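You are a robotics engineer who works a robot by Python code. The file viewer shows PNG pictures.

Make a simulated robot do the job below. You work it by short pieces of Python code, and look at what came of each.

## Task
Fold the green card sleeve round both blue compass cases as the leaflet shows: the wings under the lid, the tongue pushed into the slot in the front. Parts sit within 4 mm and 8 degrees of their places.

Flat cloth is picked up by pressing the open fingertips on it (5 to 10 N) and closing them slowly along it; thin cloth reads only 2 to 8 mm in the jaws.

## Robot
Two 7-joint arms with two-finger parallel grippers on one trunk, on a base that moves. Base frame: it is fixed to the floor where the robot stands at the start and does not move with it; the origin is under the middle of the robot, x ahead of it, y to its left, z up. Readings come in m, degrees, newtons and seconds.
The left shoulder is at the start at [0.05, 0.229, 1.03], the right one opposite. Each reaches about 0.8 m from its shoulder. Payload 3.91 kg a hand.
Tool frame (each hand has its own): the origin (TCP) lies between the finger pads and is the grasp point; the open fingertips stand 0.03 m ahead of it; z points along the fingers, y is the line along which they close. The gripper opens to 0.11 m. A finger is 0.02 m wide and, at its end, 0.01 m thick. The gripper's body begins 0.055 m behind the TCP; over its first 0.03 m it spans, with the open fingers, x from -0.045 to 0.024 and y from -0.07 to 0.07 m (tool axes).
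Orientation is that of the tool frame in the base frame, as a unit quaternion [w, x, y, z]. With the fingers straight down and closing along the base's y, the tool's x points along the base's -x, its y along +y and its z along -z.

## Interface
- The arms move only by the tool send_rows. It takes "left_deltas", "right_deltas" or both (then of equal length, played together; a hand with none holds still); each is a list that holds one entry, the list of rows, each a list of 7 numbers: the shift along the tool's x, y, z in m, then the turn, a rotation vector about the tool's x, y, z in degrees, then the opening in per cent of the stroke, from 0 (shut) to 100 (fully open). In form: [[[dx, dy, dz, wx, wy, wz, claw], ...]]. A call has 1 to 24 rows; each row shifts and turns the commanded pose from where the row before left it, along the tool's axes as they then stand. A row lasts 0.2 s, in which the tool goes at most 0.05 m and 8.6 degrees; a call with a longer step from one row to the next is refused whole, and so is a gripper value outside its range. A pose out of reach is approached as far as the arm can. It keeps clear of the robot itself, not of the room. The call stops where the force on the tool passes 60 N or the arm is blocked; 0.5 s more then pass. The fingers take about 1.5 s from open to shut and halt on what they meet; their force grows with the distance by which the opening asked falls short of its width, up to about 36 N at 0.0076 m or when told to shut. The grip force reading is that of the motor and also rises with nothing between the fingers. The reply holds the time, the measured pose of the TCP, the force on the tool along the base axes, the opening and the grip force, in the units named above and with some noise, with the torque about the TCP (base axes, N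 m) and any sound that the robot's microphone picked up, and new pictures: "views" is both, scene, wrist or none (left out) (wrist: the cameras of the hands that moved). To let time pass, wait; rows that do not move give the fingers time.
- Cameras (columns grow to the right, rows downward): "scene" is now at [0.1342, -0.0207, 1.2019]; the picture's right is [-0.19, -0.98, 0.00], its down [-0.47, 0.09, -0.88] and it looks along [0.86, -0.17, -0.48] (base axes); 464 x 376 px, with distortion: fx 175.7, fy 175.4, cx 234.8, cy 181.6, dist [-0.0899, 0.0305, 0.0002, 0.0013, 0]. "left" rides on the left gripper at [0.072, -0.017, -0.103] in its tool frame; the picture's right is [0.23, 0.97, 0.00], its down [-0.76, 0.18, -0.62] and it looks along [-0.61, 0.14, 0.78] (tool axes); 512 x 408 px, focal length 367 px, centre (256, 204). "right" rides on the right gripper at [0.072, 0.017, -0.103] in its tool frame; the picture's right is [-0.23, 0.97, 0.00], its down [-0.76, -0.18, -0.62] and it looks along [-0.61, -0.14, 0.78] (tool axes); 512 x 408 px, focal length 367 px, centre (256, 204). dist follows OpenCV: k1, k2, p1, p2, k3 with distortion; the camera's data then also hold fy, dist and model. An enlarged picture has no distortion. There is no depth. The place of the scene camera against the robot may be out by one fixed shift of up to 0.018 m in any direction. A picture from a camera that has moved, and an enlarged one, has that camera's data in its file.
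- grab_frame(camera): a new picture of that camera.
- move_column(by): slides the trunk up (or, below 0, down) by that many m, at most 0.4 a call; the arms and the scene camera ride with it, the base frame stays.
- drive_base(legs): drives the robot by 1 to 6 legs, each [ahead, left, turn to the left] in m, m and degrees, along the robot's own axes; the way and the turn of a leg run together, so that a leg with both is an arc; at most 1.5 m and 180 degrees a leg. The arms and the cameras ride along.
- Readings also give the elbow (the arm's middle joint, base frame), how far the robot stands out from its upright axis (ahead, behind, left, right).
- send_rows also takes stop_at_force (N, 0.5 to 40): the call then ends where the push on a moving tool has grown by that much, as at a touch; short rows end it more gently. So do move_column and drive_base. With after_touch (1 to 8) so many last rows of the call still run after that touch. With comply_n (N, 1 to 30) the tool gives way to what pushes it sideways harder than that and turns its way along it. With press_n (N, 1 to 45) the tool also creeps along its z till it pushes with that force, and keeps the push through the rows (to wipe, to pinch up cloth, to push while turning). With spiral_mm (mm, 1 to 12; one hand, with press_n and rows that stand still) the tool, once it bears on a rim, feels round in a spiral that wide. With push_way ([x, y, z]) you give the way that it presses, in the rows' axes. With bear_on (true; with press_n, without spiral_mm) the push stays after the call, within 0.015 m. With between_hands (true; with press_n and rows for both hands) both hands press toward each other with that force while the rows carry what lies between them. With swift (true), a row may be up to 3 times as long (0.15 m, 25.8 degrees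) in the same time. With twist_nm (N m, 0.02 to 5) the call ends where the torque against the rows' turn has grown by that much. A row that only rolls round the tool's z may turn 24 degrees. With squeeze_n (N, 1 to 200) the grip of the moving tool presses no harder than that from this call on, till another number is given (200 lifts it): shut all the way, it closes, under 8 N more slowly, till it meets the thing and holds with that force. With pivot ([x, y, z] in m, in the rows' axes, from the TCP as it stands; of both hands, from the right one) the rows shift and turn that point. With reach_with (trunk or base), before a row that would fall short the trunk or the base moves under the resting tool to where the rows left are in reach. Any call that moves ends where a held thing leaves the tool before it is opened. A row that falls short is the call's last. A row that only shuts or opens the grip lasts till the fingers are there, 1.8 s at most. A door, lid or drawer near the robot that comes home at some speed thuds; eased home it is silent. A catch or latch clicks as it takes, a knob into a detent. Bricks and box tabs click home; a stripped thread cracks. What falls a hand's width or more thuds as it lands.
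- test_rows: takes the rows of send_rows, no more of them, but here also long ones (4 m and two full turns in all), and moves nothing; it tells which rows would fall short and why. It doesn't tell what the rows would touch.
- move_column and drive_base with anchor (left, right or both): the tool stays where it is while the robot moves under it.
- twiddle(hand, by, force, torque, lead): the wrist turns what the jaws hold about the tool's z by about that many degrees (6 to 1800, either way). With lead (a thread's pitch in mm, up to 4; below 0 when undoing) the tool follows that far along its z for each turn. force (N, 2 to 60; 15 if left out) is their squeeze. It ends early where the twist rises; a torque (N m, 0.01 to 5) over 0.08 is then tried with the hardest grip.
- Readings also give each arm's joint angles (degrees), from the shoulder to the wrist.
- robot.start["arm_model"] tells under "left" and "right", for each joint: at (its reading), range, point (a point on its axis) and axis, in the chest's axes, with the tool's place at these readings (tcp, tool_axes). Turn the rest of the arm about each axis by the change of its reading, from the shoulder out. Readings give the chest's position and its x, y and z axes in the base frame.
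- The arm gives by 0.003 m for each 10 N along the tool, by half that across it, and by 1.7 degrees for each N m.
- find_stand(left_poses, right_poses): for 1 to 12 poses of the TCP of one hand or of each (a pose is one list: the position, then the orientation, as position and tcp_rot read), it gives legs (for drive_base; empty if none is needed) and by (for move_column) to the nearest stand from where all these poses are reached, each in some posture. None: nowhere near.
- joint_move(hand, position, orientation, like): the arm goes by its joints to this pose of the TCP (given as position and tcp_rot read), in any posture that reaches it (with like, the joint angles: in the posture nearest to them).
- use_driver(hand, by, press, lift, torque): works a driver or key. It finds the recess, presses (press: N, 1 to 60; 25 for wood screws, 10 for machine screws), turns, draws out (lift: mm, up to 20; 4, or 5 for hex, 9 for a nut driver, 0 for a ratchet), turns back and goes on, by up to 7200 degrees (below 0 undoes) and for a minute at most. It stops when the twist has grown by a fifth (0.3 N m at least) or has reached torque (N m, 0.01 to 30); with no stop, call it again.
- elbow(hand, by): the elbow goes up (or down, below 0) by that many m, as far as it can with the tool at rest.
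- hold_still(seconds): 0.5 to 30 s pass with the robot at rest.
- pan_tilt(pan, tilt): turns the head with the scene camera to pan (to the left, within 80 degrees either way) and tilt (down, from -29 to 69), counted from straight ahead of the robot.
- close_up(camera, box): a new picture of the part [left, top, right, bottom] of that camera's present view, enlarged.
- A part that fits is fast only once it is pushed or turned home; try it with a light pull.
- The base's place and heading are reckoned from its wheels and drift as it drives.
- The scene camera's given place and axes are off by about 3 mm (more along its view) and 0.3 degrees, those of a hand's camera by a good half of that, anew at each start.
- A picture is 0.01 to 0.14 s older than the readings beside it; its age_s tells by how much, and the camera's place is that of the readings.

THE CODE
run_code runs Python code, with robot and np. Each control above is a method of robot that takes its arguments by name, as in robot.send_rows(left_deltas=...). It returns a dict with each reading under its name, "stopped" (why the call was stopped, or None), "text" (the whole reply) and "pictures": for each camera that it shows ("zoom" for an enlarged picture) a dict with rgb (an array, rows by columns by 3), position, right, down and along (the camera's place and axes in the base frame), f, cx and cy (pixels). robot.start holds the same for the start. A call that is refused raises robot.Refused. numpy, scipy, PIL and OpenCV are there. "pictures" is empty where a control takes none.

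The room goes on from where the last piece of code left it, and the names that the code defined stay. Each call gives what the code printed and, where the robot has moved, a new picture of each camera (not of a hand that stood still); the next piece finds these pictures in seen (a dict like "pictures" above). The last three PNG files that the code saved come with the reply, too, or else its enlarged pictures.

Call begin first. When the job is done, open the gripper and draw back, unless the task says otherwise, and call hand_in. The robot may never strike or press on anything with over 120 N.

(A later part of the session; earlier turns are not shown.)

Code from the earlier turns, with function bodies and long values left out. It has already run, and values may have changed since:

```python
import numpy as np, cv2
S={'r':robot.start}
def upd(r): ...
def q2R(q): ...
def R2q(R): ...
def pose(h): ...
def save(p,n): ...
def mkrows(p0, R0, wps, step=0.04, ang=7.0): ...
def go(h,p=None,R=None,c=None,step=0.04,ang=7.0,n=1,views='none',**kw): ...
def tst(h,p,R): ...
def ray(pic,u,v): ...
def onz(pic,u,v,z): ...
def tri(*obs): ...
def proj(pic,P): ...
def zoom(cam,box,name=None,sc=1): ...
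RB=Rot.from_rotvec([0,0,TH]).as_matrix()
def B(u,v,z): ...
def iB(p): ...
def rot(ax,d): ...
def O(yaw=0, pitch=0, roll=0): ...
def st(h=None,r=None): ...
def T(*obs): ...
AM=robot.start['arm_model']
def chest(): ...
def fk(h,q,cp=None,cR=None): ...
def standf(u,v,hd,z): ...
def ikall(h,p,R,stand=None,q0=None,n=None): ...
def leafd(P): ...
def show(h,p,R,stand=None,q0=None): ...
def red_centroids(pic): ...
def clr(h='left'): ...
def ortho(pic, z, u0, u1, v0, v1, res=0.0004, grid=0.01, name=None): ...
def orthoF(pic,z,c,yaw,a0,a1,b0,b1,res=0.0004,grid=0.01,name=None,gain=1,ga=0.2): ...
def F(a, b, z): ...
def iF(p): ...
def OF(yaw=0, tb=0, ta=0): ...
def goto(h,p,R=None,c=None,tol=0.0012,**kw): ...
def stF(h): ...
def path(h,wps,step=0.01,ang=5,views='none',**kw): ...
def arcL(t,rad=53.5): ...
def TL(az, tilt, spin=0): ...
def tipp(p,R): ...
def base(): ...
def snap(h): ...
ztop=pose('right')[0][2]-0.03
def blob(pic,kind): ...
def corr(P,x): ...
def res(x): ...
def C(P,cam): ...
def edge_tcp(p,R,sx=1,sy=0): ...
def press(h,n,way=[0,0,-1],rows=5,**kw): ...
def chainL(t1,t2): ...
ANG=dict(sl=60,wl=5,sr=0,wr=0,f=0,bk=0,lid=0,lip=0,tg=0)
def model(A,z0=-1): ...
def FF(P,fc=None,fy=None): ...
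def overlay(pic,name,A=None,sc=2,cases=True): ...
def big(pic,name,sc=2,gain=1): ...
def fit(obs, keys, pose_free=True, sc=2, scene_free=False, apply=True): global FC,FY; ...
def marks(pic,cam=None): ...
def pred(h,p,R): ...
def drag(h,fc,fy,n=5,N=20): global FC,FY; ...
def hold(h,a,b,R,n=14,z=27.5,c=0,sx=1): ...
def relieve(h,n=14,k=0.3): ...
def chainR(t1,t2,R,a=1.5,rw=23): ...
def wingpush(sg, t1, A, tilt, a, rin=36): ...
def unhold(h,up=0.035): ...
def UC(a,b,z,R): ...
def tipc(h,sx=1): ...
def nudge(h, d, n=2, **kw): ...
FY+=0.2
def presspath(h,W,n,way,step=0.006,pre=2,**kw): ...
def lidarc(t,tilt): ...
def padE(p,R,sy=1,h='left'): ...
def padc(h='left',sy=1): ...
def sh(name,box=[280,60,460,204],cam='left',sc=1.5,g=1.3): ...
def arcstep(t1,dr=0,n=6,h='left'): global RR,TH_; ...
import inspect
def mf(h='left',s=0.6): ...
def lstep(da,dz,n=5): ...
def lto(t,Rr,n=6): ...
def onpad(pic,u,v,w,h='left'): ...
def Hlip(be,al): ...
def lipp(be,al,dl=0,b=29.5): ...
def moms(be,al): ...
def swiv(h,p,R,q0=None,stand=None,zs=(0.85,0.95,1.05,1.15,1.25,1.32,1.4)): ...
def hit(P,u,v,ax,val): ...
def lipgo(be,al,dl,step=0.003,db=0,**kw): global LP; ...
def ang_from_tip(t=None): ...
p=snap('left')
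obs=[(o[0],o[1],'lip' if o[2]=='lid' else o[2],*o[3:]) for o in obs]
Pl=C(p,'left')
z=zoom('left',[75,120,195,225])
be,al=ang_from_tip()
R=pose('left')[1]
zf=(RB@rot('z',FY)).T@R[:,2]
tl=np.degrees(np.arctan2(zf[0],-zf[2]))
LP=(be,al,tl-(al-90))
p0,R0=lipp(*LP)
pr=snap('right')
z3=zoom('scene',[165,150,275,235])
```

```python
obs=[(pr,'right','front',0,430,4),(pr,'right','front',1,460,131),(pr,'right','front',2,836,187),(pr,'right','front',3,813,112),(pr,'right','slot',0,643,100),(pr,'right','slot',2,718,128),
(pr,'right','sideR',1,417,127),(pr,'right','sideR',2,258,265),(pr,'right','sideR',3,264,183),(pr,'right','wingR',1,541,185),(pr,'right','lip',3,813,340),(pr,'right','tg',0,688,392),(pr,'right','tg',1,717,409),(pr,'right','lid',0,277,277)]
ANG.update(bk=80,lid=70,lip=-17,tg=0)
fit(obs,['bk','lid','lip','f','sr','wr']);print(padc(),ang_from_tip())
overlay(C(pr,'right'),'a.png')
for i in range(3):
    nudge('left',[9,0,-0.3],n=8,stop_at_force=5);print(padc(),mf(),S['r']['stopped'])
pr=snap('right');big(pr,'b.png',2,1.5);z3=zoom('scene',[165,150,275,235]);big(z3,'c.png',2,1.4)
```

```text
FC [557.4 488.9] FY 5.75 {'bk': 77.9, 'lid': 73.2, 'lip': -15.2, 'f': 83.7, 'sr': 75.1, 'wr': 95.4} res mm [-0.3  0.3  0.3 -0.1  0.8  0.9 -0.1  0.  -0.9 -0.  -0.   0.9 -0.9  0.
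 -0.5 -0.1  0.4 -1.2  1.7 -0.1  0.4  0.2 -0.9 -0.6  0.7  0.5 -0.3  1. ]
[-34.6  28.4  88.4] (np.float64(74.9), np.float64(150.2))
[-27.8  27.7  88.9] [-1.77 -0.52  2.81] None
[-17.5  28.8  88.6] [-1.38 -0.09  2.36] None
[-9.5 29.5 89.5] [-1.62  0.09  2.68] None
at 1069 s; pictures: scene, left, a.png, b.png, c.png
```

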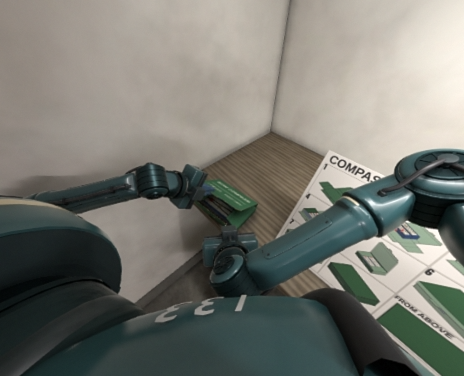

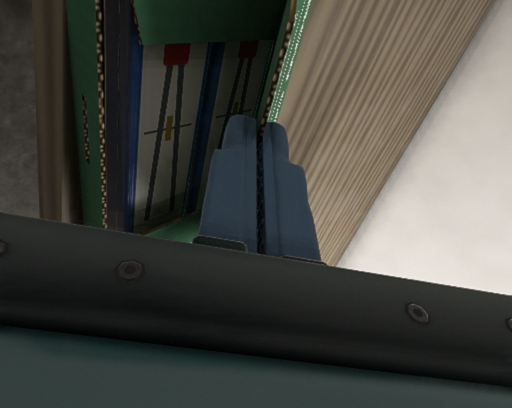

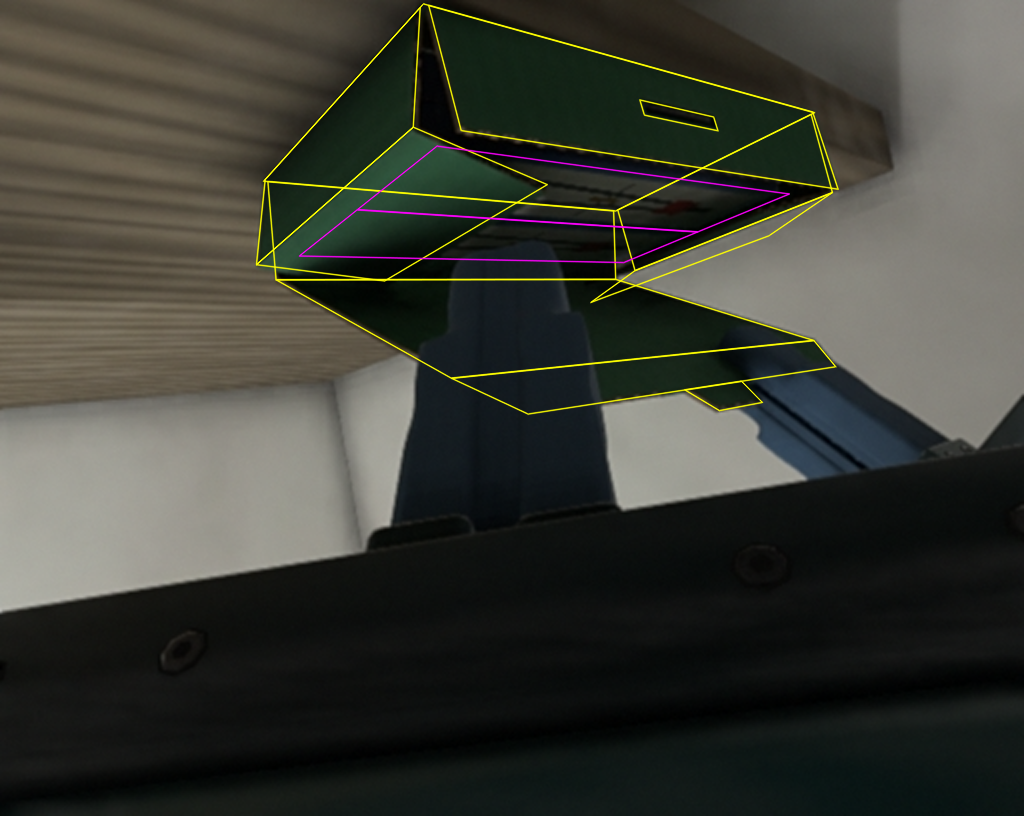

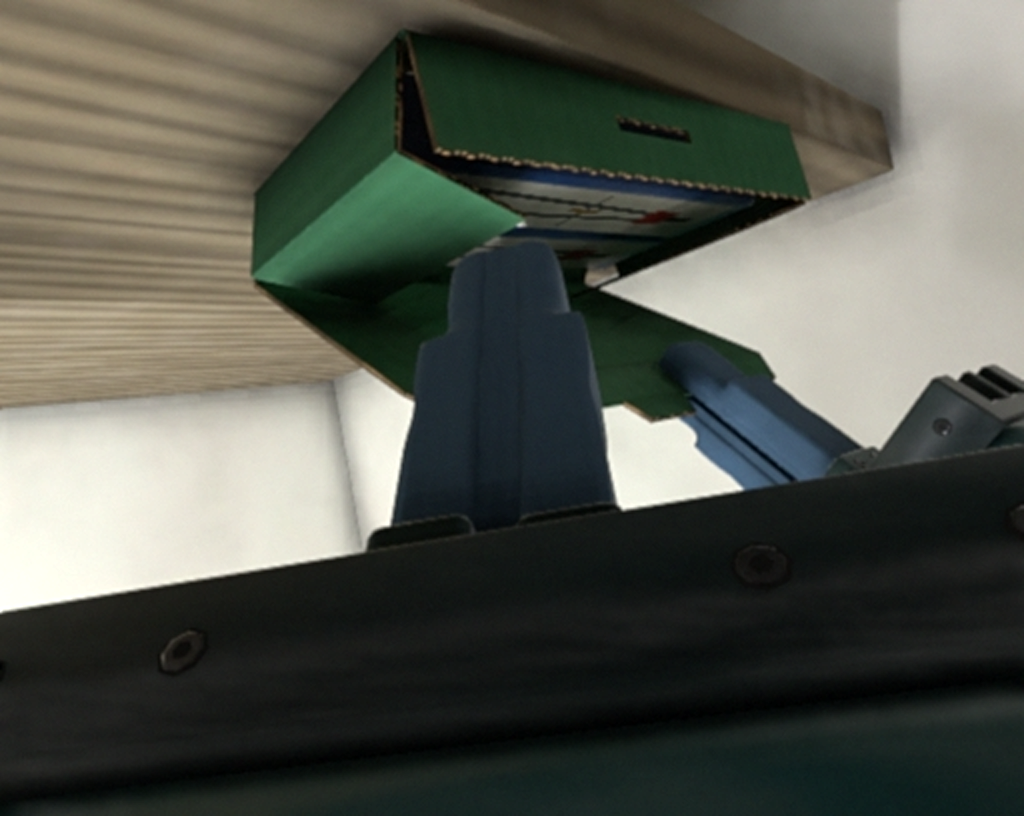

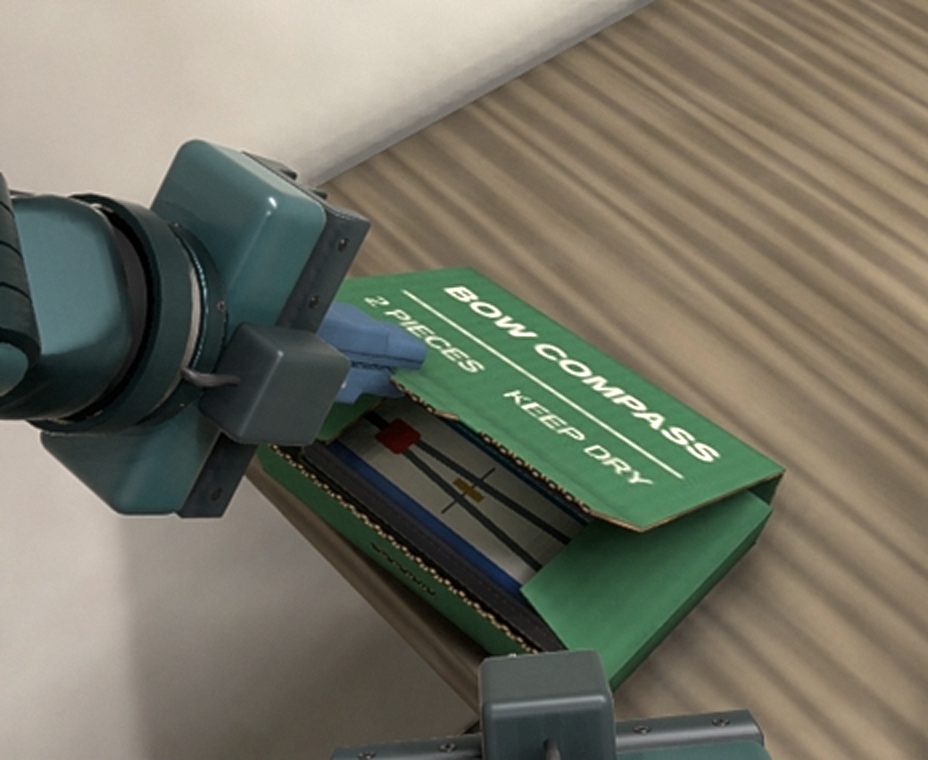

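```python
for i in range(2):
    nudge('left',[-7,0,0.3],n=5,stop_at_force=5);print(padc(),mf(),S['r']['stopped'])
pr=snap('right');big(pr,'b.png',2,1.5);z3=zoom('scene',[165,150,275,235]);big(z3,'c.png',2,1.4)
```

```text
[-14.8  29.4  88.8] [-0.27 -0.5   1.64] None
[-22.3  27.9  88.6] [ 0.83 -0.14  0.89] None
at 1074 s; pictures: scene, left, b.png, c.png
```

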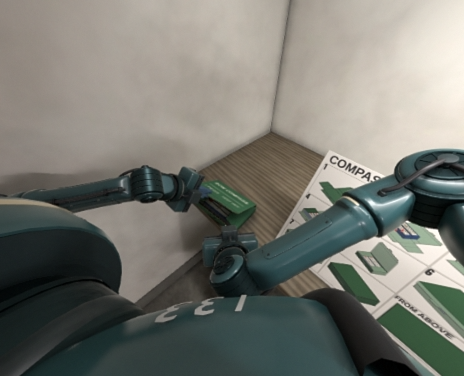

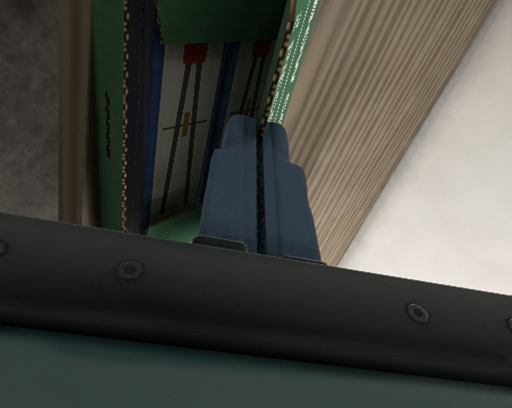

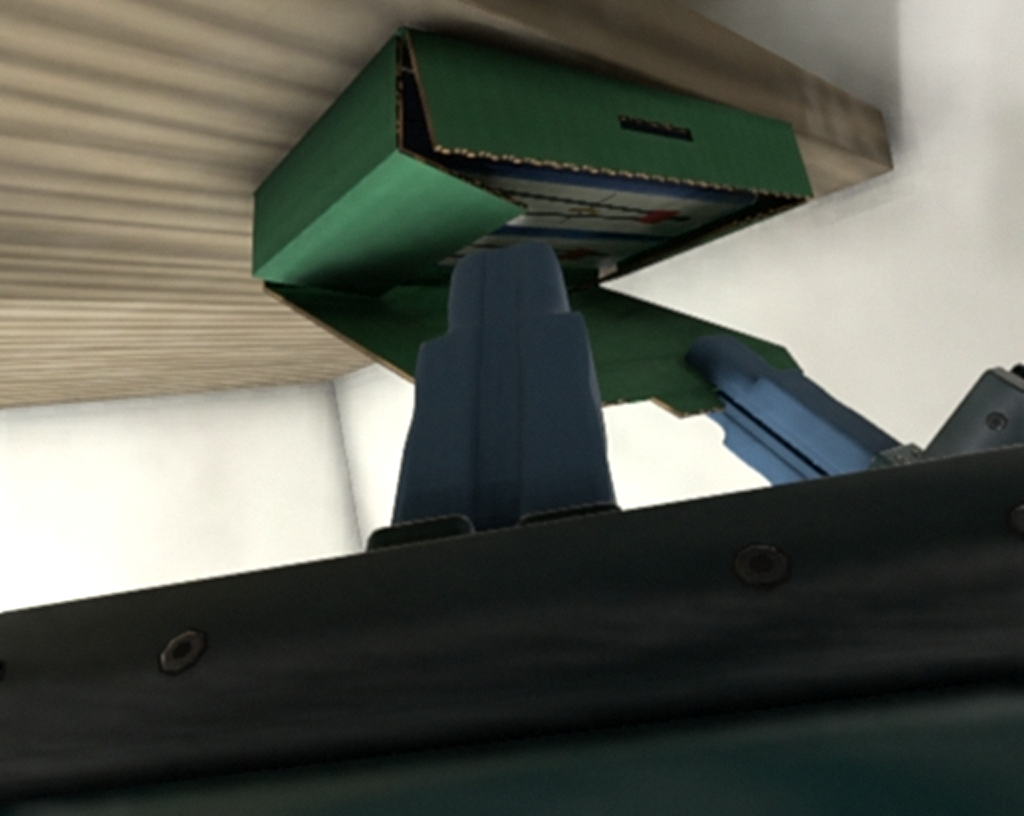

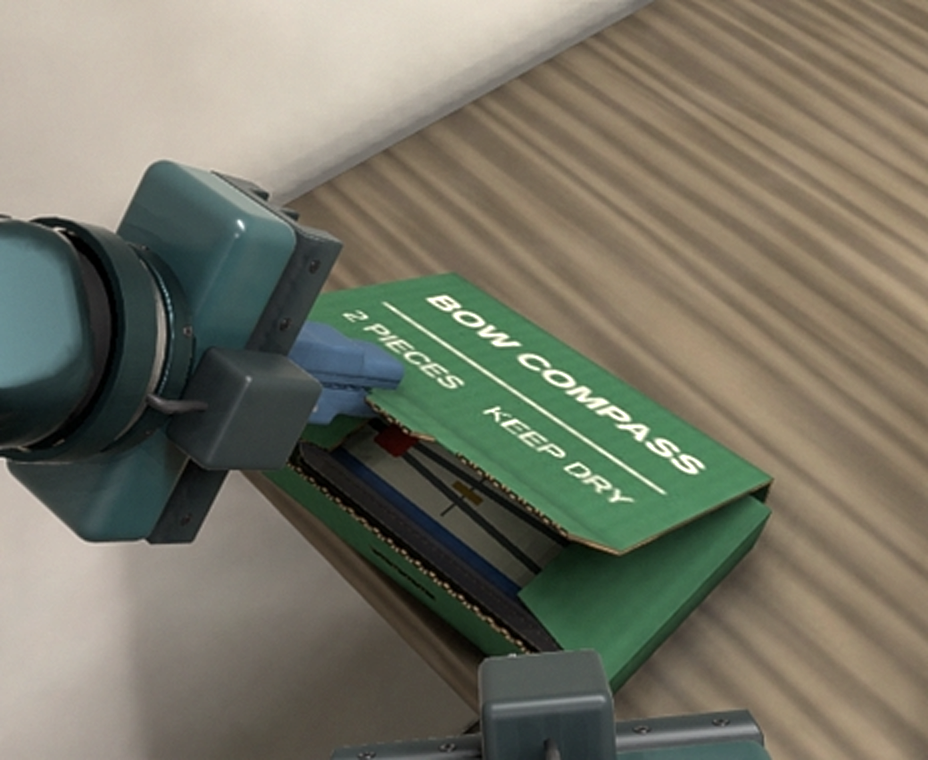

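```python
obs=[(pr,'right','front',0,405,28),(pr,'right','front',1,437,150),(pr,'right','front',2,812,197),(pr,'right','front',3,792,124),(pr,'right','slot',0,619,115),(pr,'right','slot',2,692,140),
(pr,'right','sideR',1,400,148),(pr,'right','sideR',2,252,274),(pr,'right','sideR',3,255,193),(pr,'right','wingR',1,527,209),(pr,'right','lip',3,785,348),(pr,'right','tg',0,652,400),(pr,'right','tg',1,681,416),(pr,'right','lid',0,265,286)]
fit(obs,['bk','lid','lip','f','sr','wr']);print(padc(),ang_from_tip())
overlay(C(pr,'right'),'a.png')
z=zoom('right',[110,90,230,186]);big(z,'b.png',2,2.2)
z=zoom('right',[260,90,420,190]);big(z,'c.png',2,3)
```

```text
FC [567.  489.8] FY 5.98 {'bk': 72.3, 'lid': 78.0, 'lip': -14.4, 'f': 84.6, 'sr': 78.1, 'wr': 88.8} res mm [ 0.5  0.  -0.2 -0.1  0.9  0.7 -0.4 -0.5 -1.1  0.   0.5  1.2 -0.6 -0.
  0.   0.1  0.4 -0.9  0.7 -0.  -0.1  0.1 -0.4 -0.6  0.7  0.6 -0.6  0.7]
[-31.9  28.   88.6] (np.float64(71.1), np.float64(149.7))
at 1074 s; pictures: a.png, b.png, c.png
```

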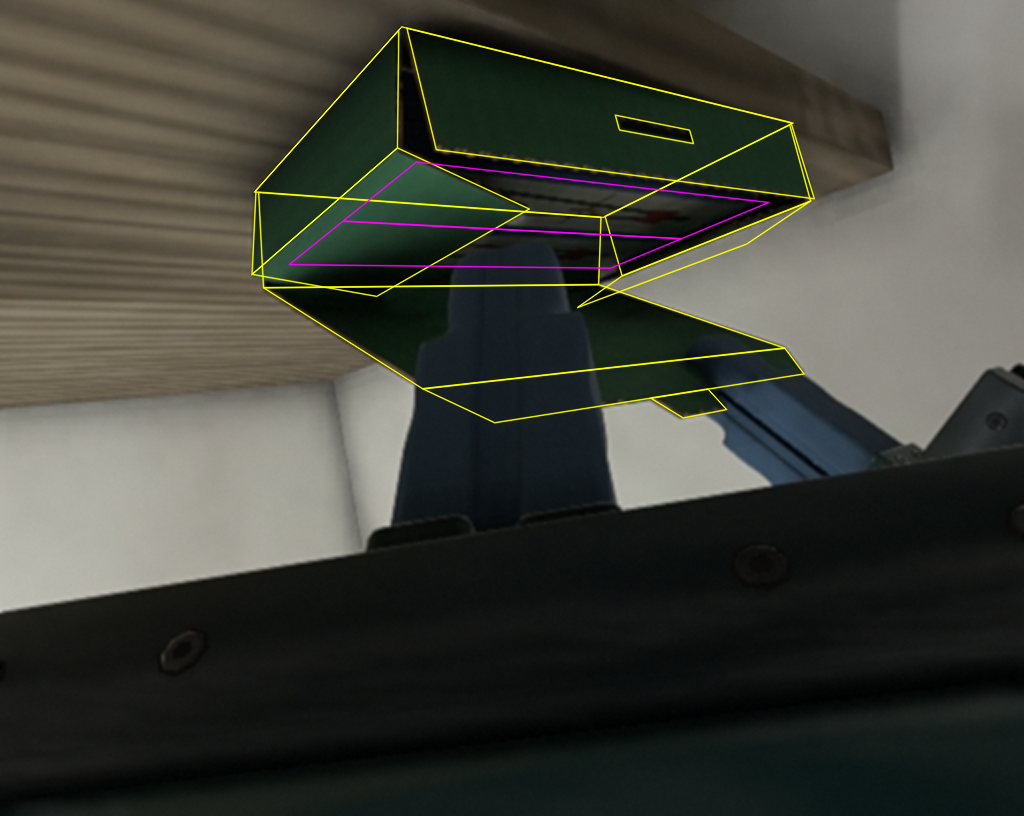

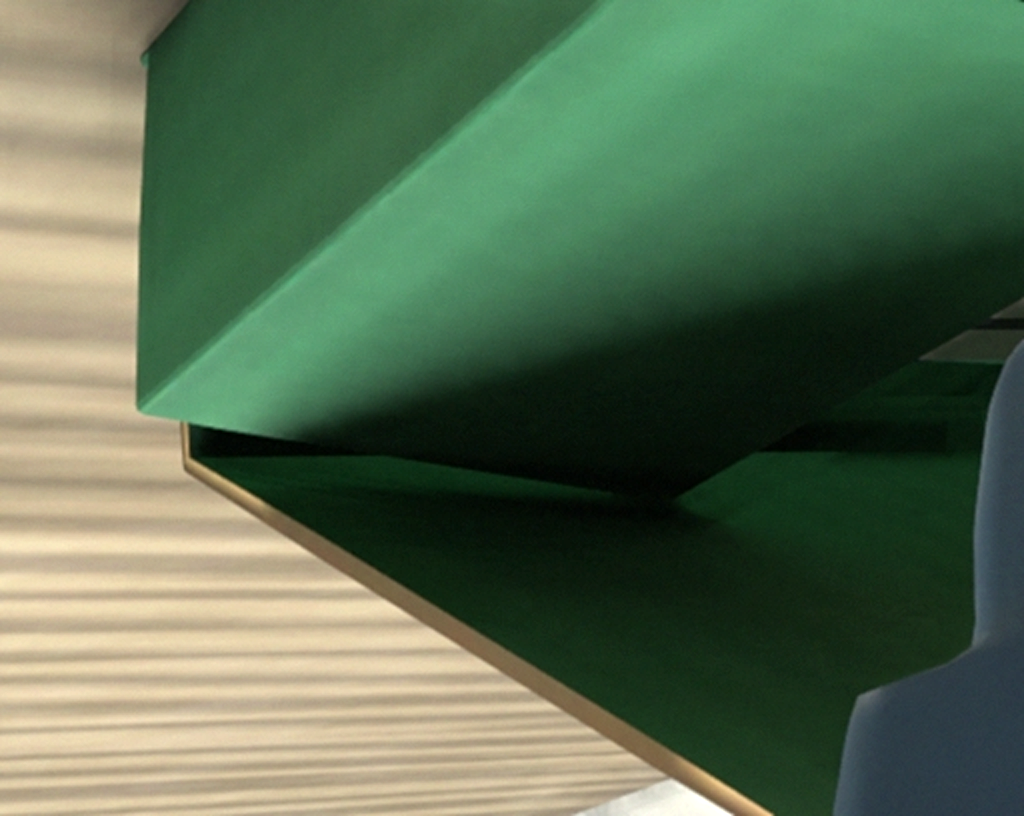

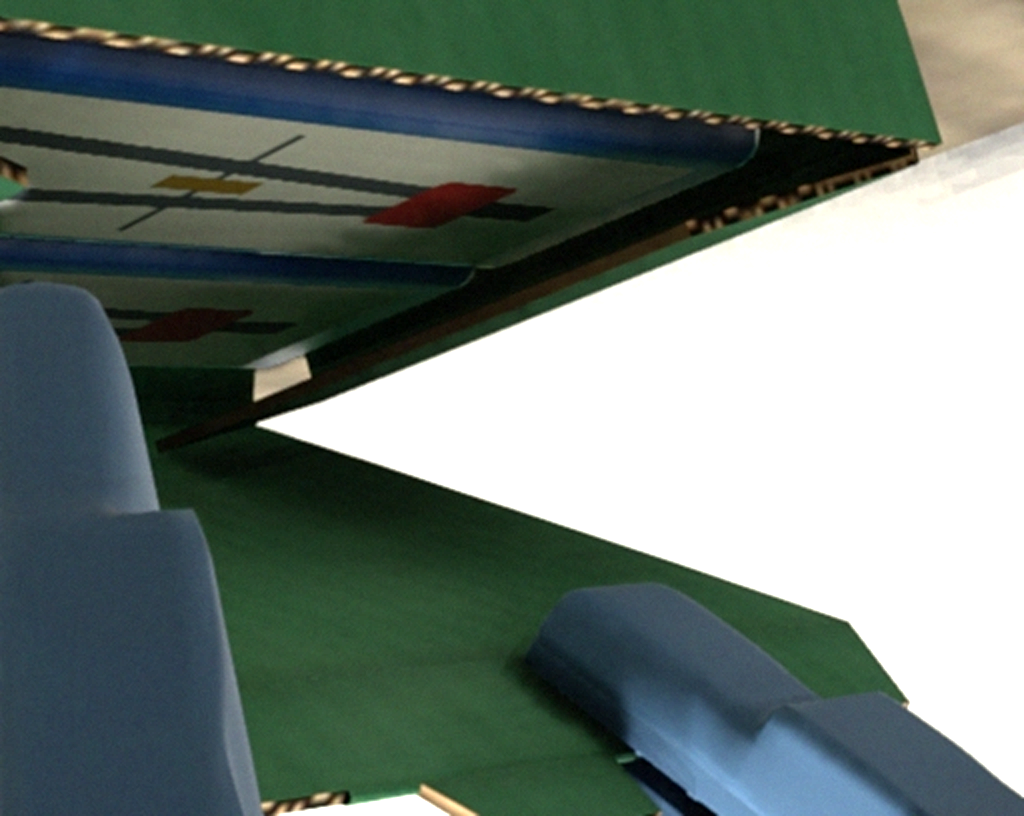

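```python
be,al=ang_from_tip();R=pose('left')[1];zf=(RB@rot('z',FY)).T@R[:,2];tl=np.degrees(np.arctan2(zf[0],-zf[2]));LP=(be,al,tl-(al-90));print(LP)
lipgo(70,139,-8,step=0.003,stop_at_force=5)
go('left',c=28)
p0,R=pose('left')
path('left',[(p0-0.04*R[:,2],R)],step=0.008,stop_at_force=4)
pr=snap('right');big(pr,'a.png',2,1.5);z3=zoom('scene',[165,140,285,235]);big(z3,'b.png',2,1.4);st()
```

```text
(np.float64(71.1), np.float64(149.7), np.float64(-14.687033951391562))
left F-frame [-39.1  29.8 129. ] z [ 0.652 -0.016 -0.758] y [ 0.758 -0.01   0.652] force [0.4 0.7 0.5] w 0.0007 gf 36.2 None []
(70, 139) tip [-19.4  29.3 106.4] f [0.11 0.77 0.68] Mback 62 Mlid 66 Nmm
want [-19.  105.6] elbow [0.126 0.618 1.044]
left p [0.5248 0.5153 0.9301] z [ 0.65   0.052 -0.758] y [0.755 0.069 0.652] F [0.2 0.2 0.1] w 0.0306 gf 0.0 el [0.13 0.62 1.04] j [ 12  69 -24 135  46 -62 -55] stop None t 1078.0
left F-frame [-65.3  31.  158.3] z [ 0.652 -0.016 -0.758] y [ 0.758 -0.01   0.652] force [ 0.  -0.2  0.6] w 0.0306 gf 0.1 None []
left p [0.4989 0.5138 0.9595] z [ 0.65   0.052 -0.758] y [0.755 0.069 0.652] F [0.1 0.7 0.8] w 0.0306 gf 0.0 el [0.1  0.63 1.11] j [  7  81 -18 141  51 -58 -49] stop None t 1080.6
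right p [0.4772 0.3641 0.897 ] z [ 0.462  0.601 -0.652] y [-0.79   0.613  0.004] F [-0.3 -0.   0.9] w 0.0002 gf 27.9 el [0.63 0.12 1.15] j [  90  -12 -117  117 -151   84  -63] stop None t 1080.6
at 1081 s; pictures: scene, left, a.png, b.png
```

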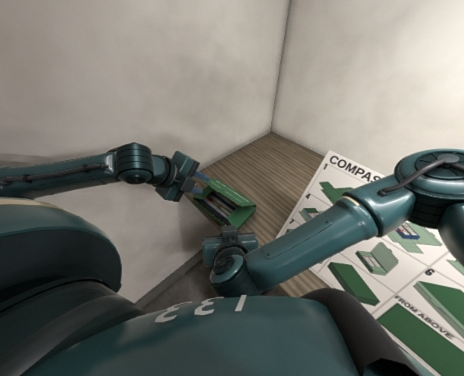

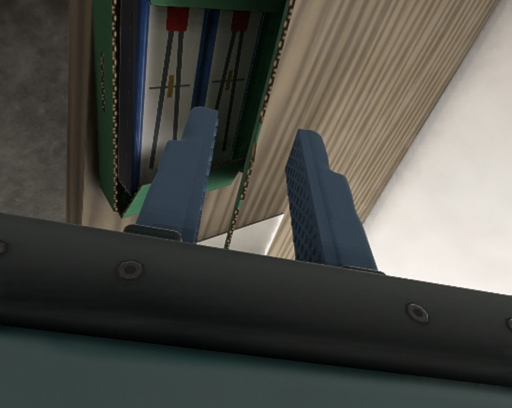

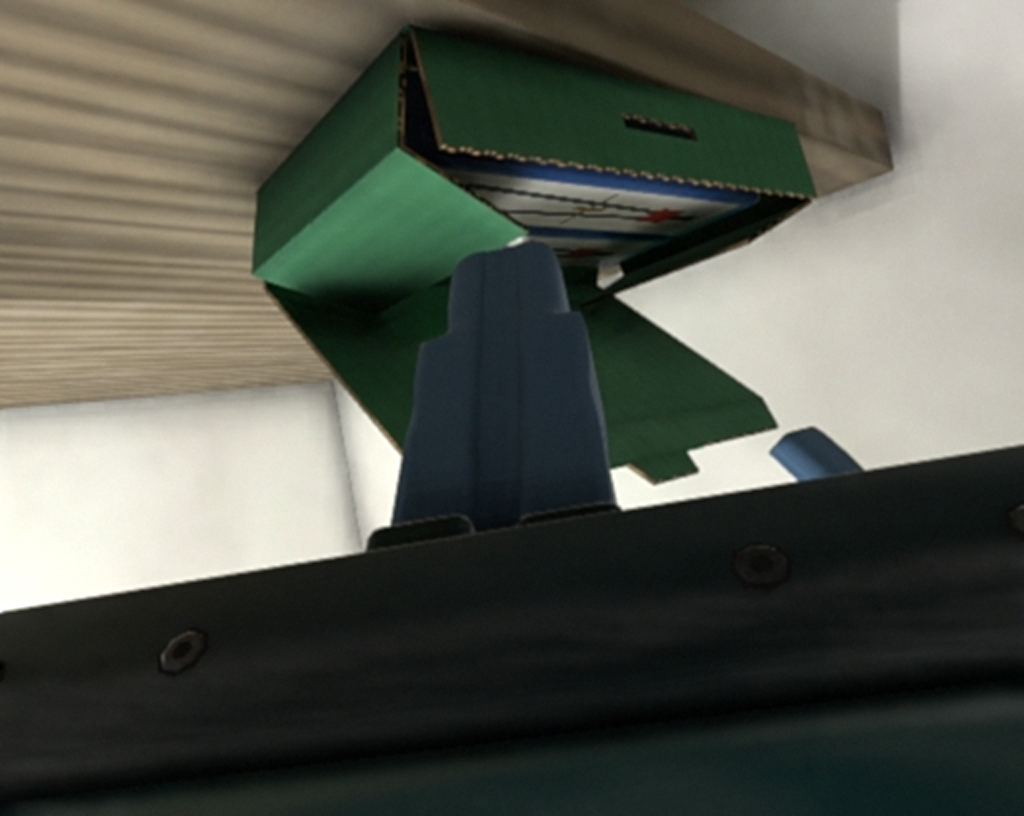

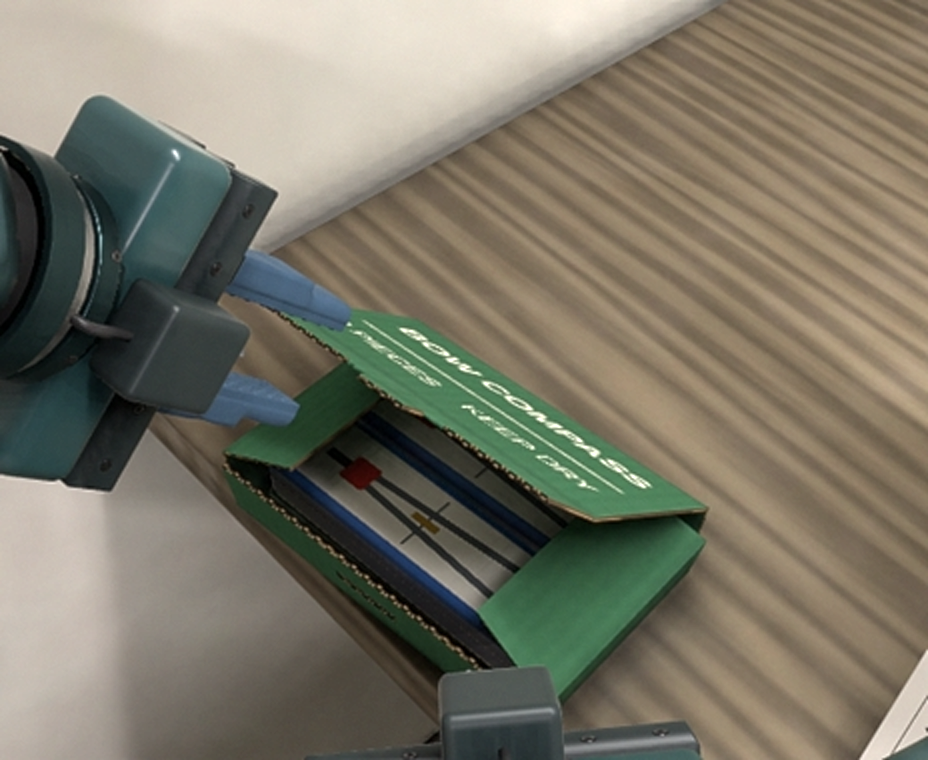

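```python
obs=[(pr,'right','front',0,410,26),(pr,'right','front',1,442,148),(pr,'right','front',2,816,196),(pr,'right','front',3,795,123),(pr,'right','slot',0,624,115),(pr,'right','slot',2,696,139),
(pr,'right','sideR',1,402,147),(pr,'right','sideR',2,252,273),(pr,'right','sideR',3,258,192),(pr,'right','wingR',1,529,229),(pr,'right','lip',3,761,397),(pr,'right','lip',2,776,426),(pr,'right','tg',0,628,465),(pr,'right','tg',1,654,482),(pr,'right','tg',2,697,470),(pr,'right','lid',0,266,286)]
fit(obs,['bk','lid','lip','f','sr','wr'])
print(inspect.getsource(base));base();print(AM['right']['range'])
def nearE(p,R,w,sy):  # TCP so that the pad end edge at y=sy*w/2 lies at p
    return p-R[:,2]*0.03-R[:,1]*sy*w/2
def show(h,p,R,stand,q0=None):
    o=ikall(h,p,R,stand,q0)
    for j,q,P in o:
        if j in(-130,-115,-100,-85,-70,-40): print('   ',j,q.round().astype(int).tolist(),'el',iB(P[3]).round(2).tolist(),'wr',iB(P[5]).round(2).tolist(),'leaf',round(float(leafd(P)),2))
print(chest()[0],iB(chest()[0]))
```

```text
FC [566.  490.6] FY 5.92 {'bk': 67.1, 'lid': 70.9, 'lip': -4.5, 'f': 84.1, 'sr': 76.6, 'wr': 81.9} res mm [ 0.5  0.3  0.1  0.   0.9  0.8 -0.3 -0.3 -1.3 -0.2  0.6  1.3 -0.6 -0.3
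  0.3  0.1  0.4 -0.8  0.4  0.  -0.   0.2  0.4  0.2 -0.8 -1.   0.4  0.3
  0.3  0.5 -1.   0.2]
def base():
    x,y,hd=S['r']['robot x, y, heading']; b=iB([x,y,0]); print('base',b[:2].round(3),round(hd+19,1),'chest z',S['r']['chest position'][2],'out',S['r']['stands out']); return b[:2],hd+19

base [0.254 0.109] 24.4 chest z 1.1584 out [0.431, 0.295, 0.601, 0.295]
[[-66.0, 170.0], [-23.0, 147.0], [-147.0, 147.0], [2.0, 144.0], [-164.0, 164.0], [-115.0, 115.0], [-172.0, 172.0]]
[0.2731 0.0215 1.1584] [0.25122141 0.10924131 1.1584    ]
at 1081 s; pictures: none, as the robot has not moved
```

```python
RT=TL(0,70)
for sd in [(0.196,0.115,35,1.187),(0.21,0.125,35,1.17)]:
    stand=standf(*sd);print('STAND',sd)
    for yaw in (-90,90):
        for tb in (0,15):
            R=OF(yaw,tb,-10);sy=-1 if yaw==-90 else 1
            print(' right',yaw,tb);show('right',nearE(F(45,-15,40),R,0.035,sy),R,stand,q0=[80,0,-100,50,-100,90,0 if yaw==-90 else 150])
    print(' left');swiv('left',UC(-70,0,25,RT),RT,q0=[0,50,-30,120,-40,-40,90],stand=stand,zs=(0.9,0.95,1.0,1.05,1.15))
```

```text
STAND (0.196, 0.115, 35, 1.187)
 right -90 0
 right -90 15
    -130 [90, -6, -130, 43, -41, 54, -30] el [0.59, 0.17, 1.17] wr [0.67, 0.43, 1.05] leaf 0.11
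    -115 [85, -2, -115, 43, -59, 59, -25] el [0.6, 0.16, 1.15] wr [0.67, 0.43, 1.05] leaf 0.1
    -100 [79, -1, -100, 43, -75, 64, -22] el [0.6, 0.15, 1.12] wr [0.67, 0.43, 1.05] leaf 0.09
    -85 [73, 0, -85, 43, -91, 70, -22] el [0.6, 0.14, 1.1] wr [0.67, 0.43, 1.05] leaf 0.09
    -70 [67, -2, -70, 43, -105, 76, -23] el [0.59, 0.14, 1.07] wr [0.67, 0.43, 1.05] leaf 0.09
    -40 [58, -8, -40, 44, -135, 87, -29] el [0.55, 0.16, 1.04] wr [0.67, 0.43, 1.05] leaf 0.1
 right 90 0
 right 90 15
    -130 [90, -6, -130, 44, -41, 54, 150] el [0.59, 0.17, 1.17] wr [0.67, 0.43, 1.05] leaf 0.11
    -115 [85, -2, -115, 44, -59, 59, 155] el [0.6, 0.16, 1.15] wr [0.67, 0.43, 1.05] leaf 0.1
    -100 [79, -1, -100, 44, -75, 64, 158] el [0.6, 0.15, 1.12] wr [0.67, 0.43, 1.05] leaf 0.09
    -85 [73, 0, -85, 44, -91, 70, 158] el [0.6, 0.14, 1.1] wr [0.67, 0.43, 1.05] leaf 0.09
    -70 [67, -2, -70, 44, -105, 76, 157] el [0.59, 0.14, 1.07] wr [0.67, 0.43, 1.05] leaf 0.09
    -40 [58, -8, -40, 44, -135, 87, 151] el [0.55, 0.16, 1.04] wr [0.67, 0.43, 1.05] leaf 0.1
 left
   (0.9, 0.0, [-0.002, 0.381, 0.9], [-16, 20, -14, 113, 35, -24, -22])
   (0.95, 0.0, [-0.005, 0.499, 0.95], [-3, 43, -39, 113, -18, -19, 52])
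   (1.0, 0.0, [0.027, 0.567, 1.0], [18, 53, -67, 113, -43, -29, 91])
   (1.05, 0.0, [0.078, 0.609, 1.05], [46, 55, -101, 113, -49, -41, 111])
   (1.15, 0.0, [0.198, 0.622, 1.13], [81, 39, -147, 113, -46, -63, 137])
STAND (0.21, 0.125, 35, 1.17)
 right -90 0
    -130 [87, -17, -130, 25, -45, 76, -27] el [0.56, 0.22, 1.14] wr [0.67, 0.49, 1.05] leaf 0.14
    -115 [84, -15, -115, 25, -62, 79, -25] el [0.57, 0.21, 1.13] wr [0.67, 0.49, 1.05] leaf 0.13
    -100 [80, -14, -100, 25, -78, 82, -23] el [0.57, 0.21, 1.12] wr [0.67, 0.49, 1.05] leaf 0.13
    -85 [77, -13, -85, 25, -94, 85, -23] el [0.57, 0.21, 1.1] wr [0.67, 0.49, 1.05] leaf 0.13
    -70 [73, -14, -70, 25, -109, 89, -24] el [0.56, 0.21, 1.09] wr [0.67, 0.49, 1.05] leaf 0.12
    -40 [67, -18, -40, 25, -141, 95, -28] el [0.54, 0.21, 1.07] wr [0.67, 0.49, 1.05] leaf 0.13
 right -90 15
    -130 [94, -3, -130, 54, -43, 51, -25] el [0.62, 0.17, 1.18] wr [0.67, 0.43, 1.05] leaf 0.1
    -115 [88, 1, -115, 54, -61, 57, -19] el [0.63, 0.15, 1.15] wr [0.67, 0.43, 1.05] leaf 0.09
    -100 [81, 4, -100, 54, -77, 64, -16] el [0.63, 0.14, 1.12] wr [0.67, 0.43, 1.05] leaf 0.08
    -85 [74, 4, -85, 54, -92, 71, -15] el [0.63, 0.14, 1.09] wr [0.67, 0.43, 1.05] leaf 0.08
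    -70 [67, 2, -70, 54, -106, 79, -16] el [0.62, 0.14, 1.05] wr [0.67, 0.43, 1.05] leaf 0.08
    -40 [55, -6, -40, 54, -136, 92, -24] el [0.57, 0.15, 1.01] wr [0.67, 0.43, 1.05] leaf 0.09
 right 90 0
    -130 [87, -16, -130, 25, -45, 76, 153] el [0.56, 0.22, 1.14] wr [0.67, 0.49, 1.05] leaf 0.14
    -115 [84, -15, -115, 25, -62, 79, 155] el [0.57, 0.21, 1.13] wr [0.67, 0.49, 1.05] leaf 0.13
    -100 [80, -14, -100, 25, -78, 82, 157] el [0.57, 0.21, 1.12] wr [0.67, 0.49, 1.05] leaf 0.13
    -85 [77, -13, -85, 25, -94, 85, 157] el [0.57, 0.21, 1.1] wr [0.67, 0.49, 1.05] leaf 0.13
    -70 [73, -14, -70, 25, -109, 89, 156] el [0.56, 0.21, 1.09] wr [0.67, 0.49, 1.05] leaf 0.12
    -40 [67, -18, -40, 25, -141, 95, 152] el [0.54, 0.21, 1.07] wr [0.67, 0.49, 1.05] leaf 0.13
 right 90 15
    -130 [94, -3, -130, 54, -43, 51, 155] el [0.62, 0.17, 1.18] wr [0.67, 0.43, 1.05] leaf 0.1
    -115 [88, 1, -115, 54, -61, 57, 161] el [0.63, 0.15, 1.15] wr [0.67, 0.43, 1.05] leaf 0.09
    -100 [81, 4, -100, 54, -77, 64, 164] el [0.63, 0.14, 1.12] wr [0.67, 0.43, 1.05] leaf 0.08
    -85 [74, 4, -85, 54, -92, 71, 165] el [0.63, 0.14, 1.09] wr [0.67, 0.43, 1.05] leaf 0.08
    -70 [67, 2, -70, 54, -106, 79, 164] el [0.62, 0.14, 1.05] wr [0.67, 0.43, 1.05] leaf 0.08
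    -40 [55, -6, -40, 54, -136, 92, 156] el [0.57, 0.15, 1.01] wr [0.67, 0.43, 1.05] leaf 0.09
 left
   (0.9, 0.0, [-0.011, 0.423, 0.9], [-16, 28, -19, 119, 20, -22, -1])
   (0.95, 0.0, [-0.001, 0.525, 0.95], [-2, 47, -42, 119, -25, -23, 61])
   (1.0, 0.0, [0.037, 0.588, 1.0], [21, 57, -72, 119, -43, -33, 93])
   (1.05, 0.0, [0.092, 0.626, 1.05], [51, 57, -108, 119, -48, -45, 111])
   (1.15, 0.0, [0.199, 0.637, 1.119], [82, 41, -147, 119, -46, -64, 133])
at 1081 s; pictures: none, as the robot has not moved
```

```python
r=upd(robot.move_column(by=0.025));base()
r=upd(robot.drive_base(legs=[[-0.040,0.018,0],[0,0,10.6],[0.0063,0.009,0]]));print(r['stopped']);base();st();clr('left');clr('right')
r=upd(robot.pan_tilt(pan=12,tilt=47))
pr=snap('right');big(pr,'a.png',2,1.5)
```

```text
base [0.254 0.109] 24.4 chest z 1.1826 out [0.43, 0.295, 0.601, 0.295]
None
base [0.21  0.116] 34.9 chest z 1.1816 out [0.431, 0.295, 0.602, 0.295]
left p [0.3767 0.5621 0.9846] z [ 0.628  0.173 -0.758] y [0.729 0.208 0.652] F [-0.7 -0.4 -0.5] w 0.0306 gf 0.0 el [-0.04  0.6   1.13] j [  6  80 -16 141  52 -58 -50] stop None t 1083.9
right p [0.3823 0.41   0.9216] z [ 0.339  0.677 -0.653] y [-0.892  0.452  0.006] F [0.1 0.  0.7] w 0.0002 gf 28.1 el [0.58 0.2  1.17] j [  89  -12 -117  117 -151   84  -64] stop None t 1083.9
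leaf clearance 0.485 max v 0.6
leaf clearance 0.199 max v 0.318
at 1086 s; pictures: scene, right, left, a.png
```

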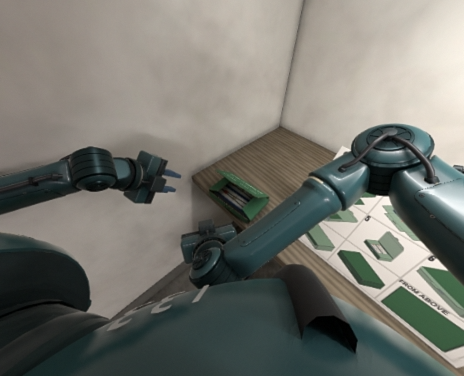

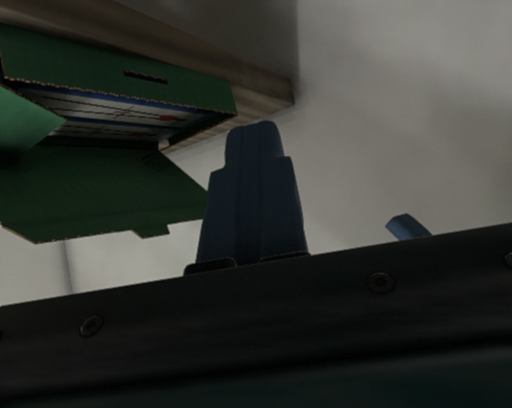

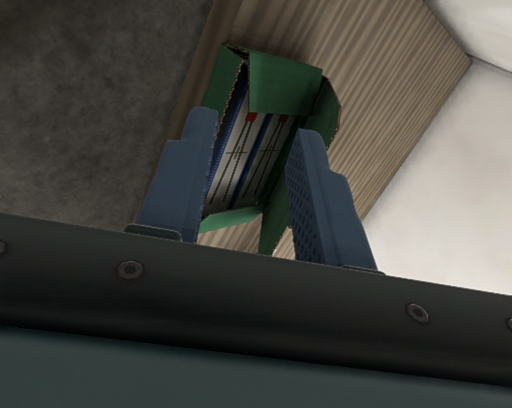

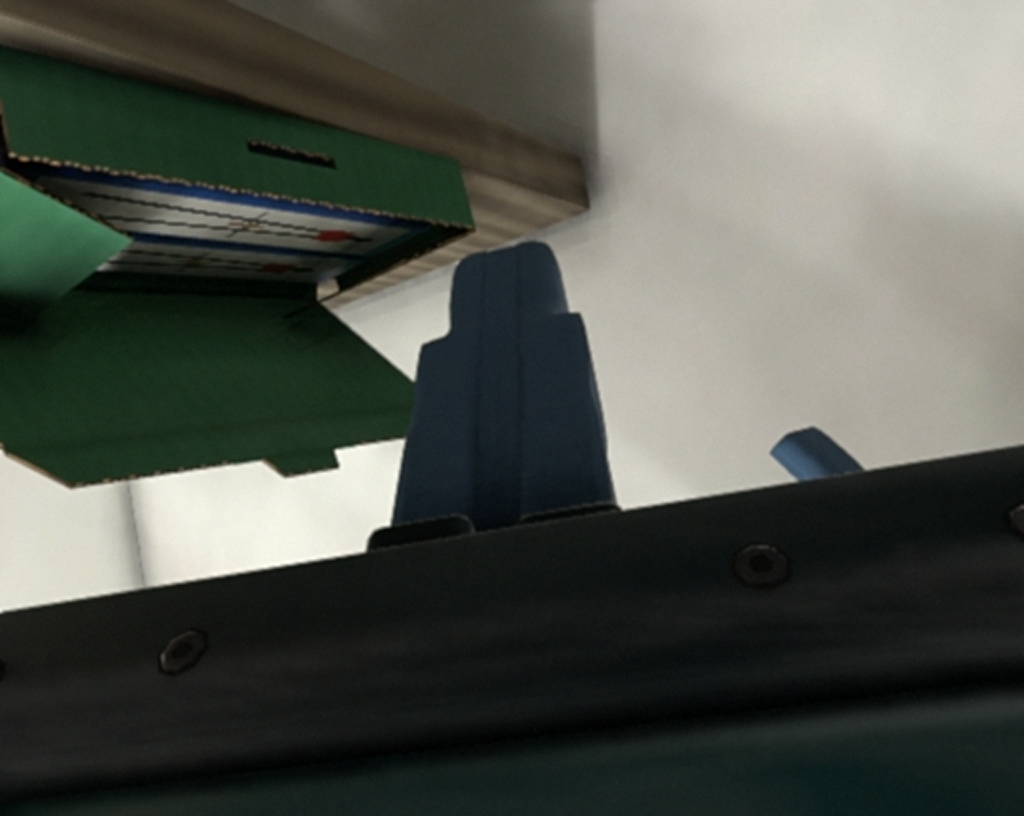

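```python
RR_=OF(-90,9,-10);WR=0.035
p0,R0=pose('right')
W=[(F(-130,-105,195),TL(50,28),0),(F(-40,-70,215),OF(0,12,5),0),(F(40,-35,205),OF(-60,10,-5),0),(nearE(F(50,-15,130),RR_,WR,-1),RR_,0)]
rows=mkrows(p0,R0,W,0.04,8);print(len(rows))
print(robot.test_rows(right_deltas=[mkrows(p0,R0,W,0.1,20)])['text'])
for w in W:
    r=go('right',w[0],w[1],step=0.03,stop_at_force=None) if False else go('right',w[0],w[1],step=0.03);clr('right')
    if r['stopped']: break
go('right',c=32)
pr=snap('right');big(pr,'a.png',2,1.3);p=snap('left');big(p,'b.png',2,1.5)
```

```text
22
every row is in reach
right p [0.4483 0.3716 0.9969] z [ 0.261  0.392 -0.882] y [-0.831  0.557  0.001] F [-0.1  0.3  0.4] w 0.0002 gf 27.8 el [0.64 0.13 1.23] j [  99    6 -100  120 -115   80  -82] stop None t 1086.8
leaf clearance 0.199 max v 0.319
right p [0.5333 0.4178 1.0155] z [ 0.065  0.209 -0.976] y [-0.096  0.975  0.202] F [ 0.5  1.  -0.5] w 0.0002 gf 28.3 el [0.65 0.11 1.2 ] j [ 93  10 -90  95 -96  82 -65] stop None t 1088.9
leaf clearance 0.166 max v 0.389
right p [0.6092 0.4585 1.0049] z [-0.103  0.164 -0.981] y [0.807 0.59  0.014] F [-0.7  0.2 -0.5] w 0.0002 gf 27.9 el [0.64 0.13 1.18] j [ 89   6 -86  67 -88  83 -30] stop None t 1091.1
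leaf clearance 0.154 max v 0.437
right p [0.6402 0.4806 0.9598] z [-0.188  0.134 -0.973] y [ 0.977  0.13  -0.171] F [-0.3  0.1  0. ] w 0.0002 gf 27.8 el [0.62 0.16 1.16] j [ 84  -2 -86  45 -85  83 -16] stop None t 1092.4
leaf clearance 0.126 max v 0.463
right p [0.64   0.4804 0.9598] z [-0.188  0.134 -0.973] y [ 0.976  0.133 -0.17 ] F [ 0.1  0.3 -0.6] w 0.0349 gf 0.2 el [0.62 0.16 1.15] j [ 84  -2 -86  46 -85  83 -16] stop None t 1093.4
at 1094 s; pictures: scene, right, a.png, b.png
```

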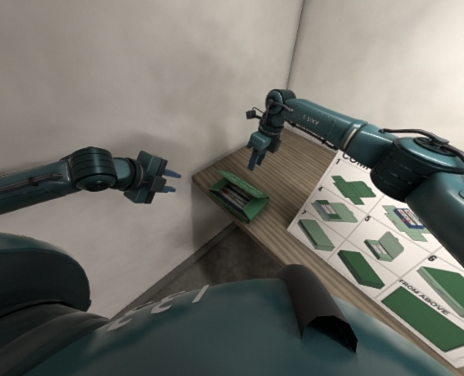

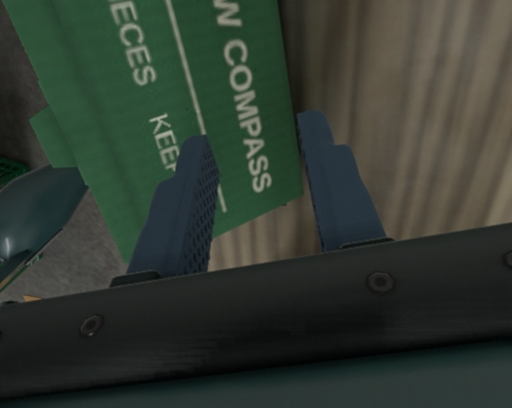

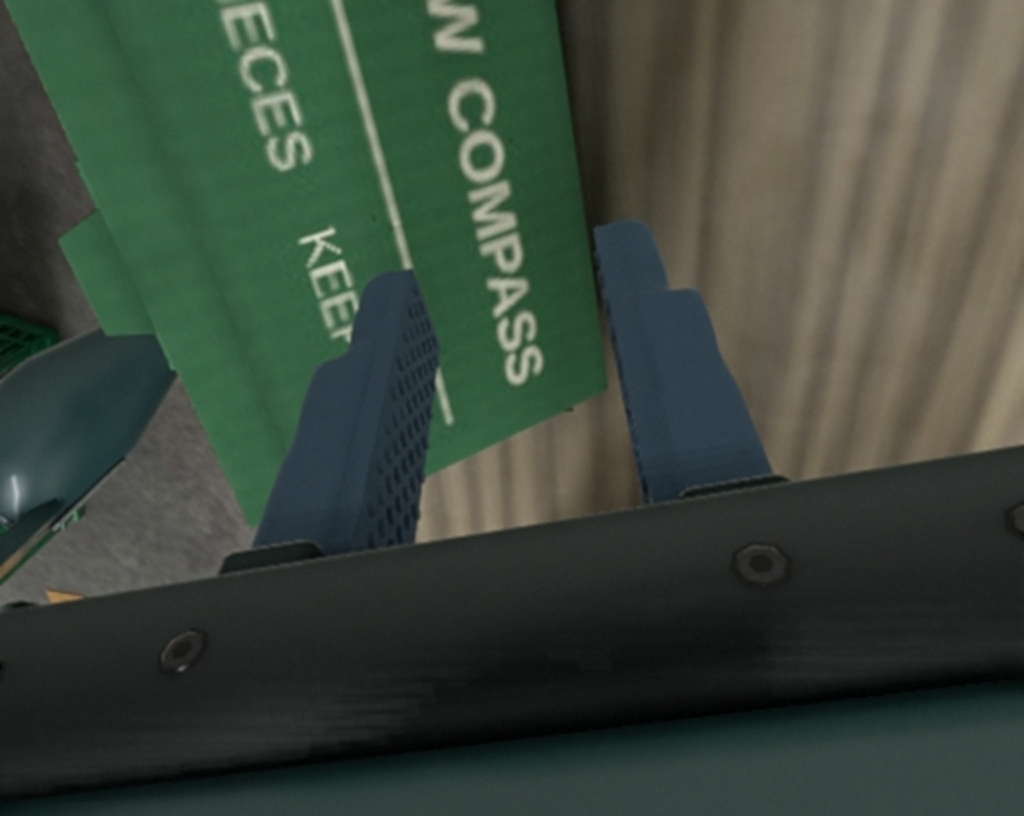

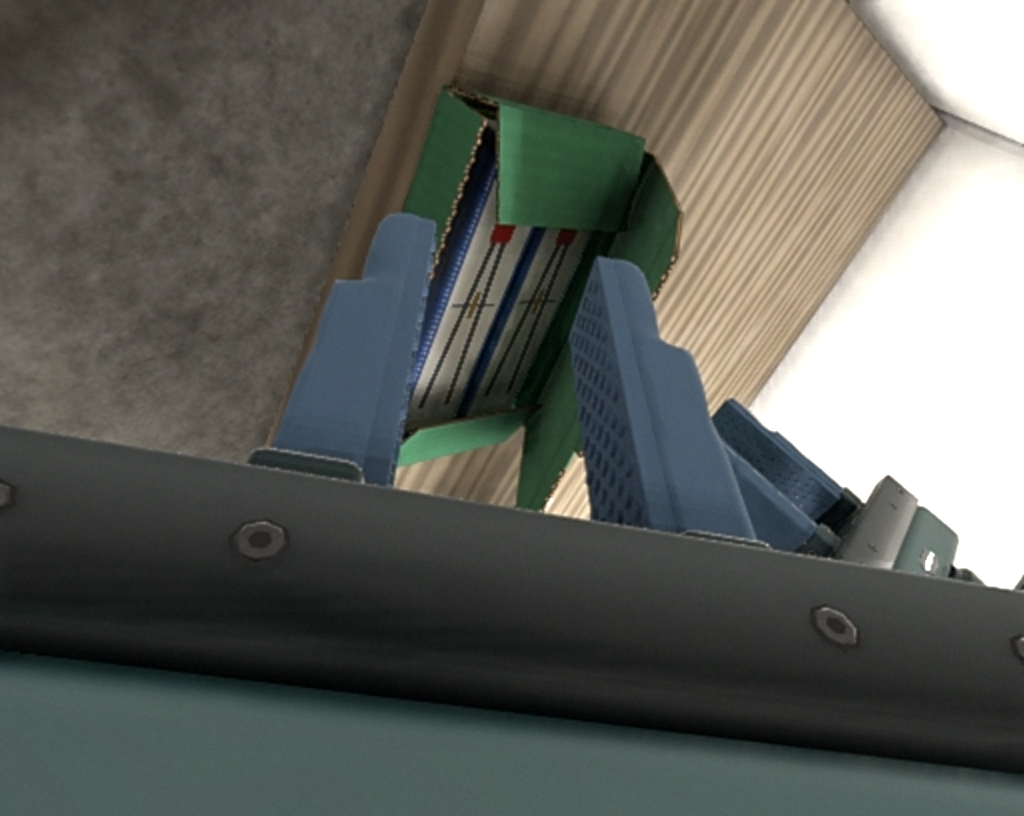

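```python
obs=[(pr,'right','lid',0,606,388),(pr,'right','tg',3,98,210),(pr,'right','tg',2,59,240),(pr,'right','tg',1,105,334),(pr,'right','tg',0,156,335),(pr,'right','lip',1,249,524),
(p,'left','front',3,446,88),(p,'left','front',2,486,120),(p,'left','wingL',0,499,100),(p,'left','wingL',3,643,138),(p,'left','wingL',1,499,223),(p,'left','lid',3,652,155),(p,'left','lip',3,682,212),(p,'left','wingR',3,524,423)]
fit(obs,['bk','lid','lip','f','sl','wl'])
overlay(C(pr,'right'),'a.png');overlay(C(p,'left'),'b.png')
```

```text
FC [572.2 492.8] FY 7.69 {'bk': 79.5, 'lid': 58.9, 'lip': -32.5, 'f': 80.9, 'sl': 83.2, 'wl': 78.6} res mm [-0.3 -2.9 -1.2 -0.3 -1.1  0.6  0.3  1.4 -0.4 -0.9  2.   2.7  0.7  0.8
  0.1 -0.4  0.9  2.9  3.8 -2.1 -0.1  0.6  2.9 -4.  -1.5 -1.1 -3.8  5.7]
at 1094 s; pictures: a.png, b.png
```

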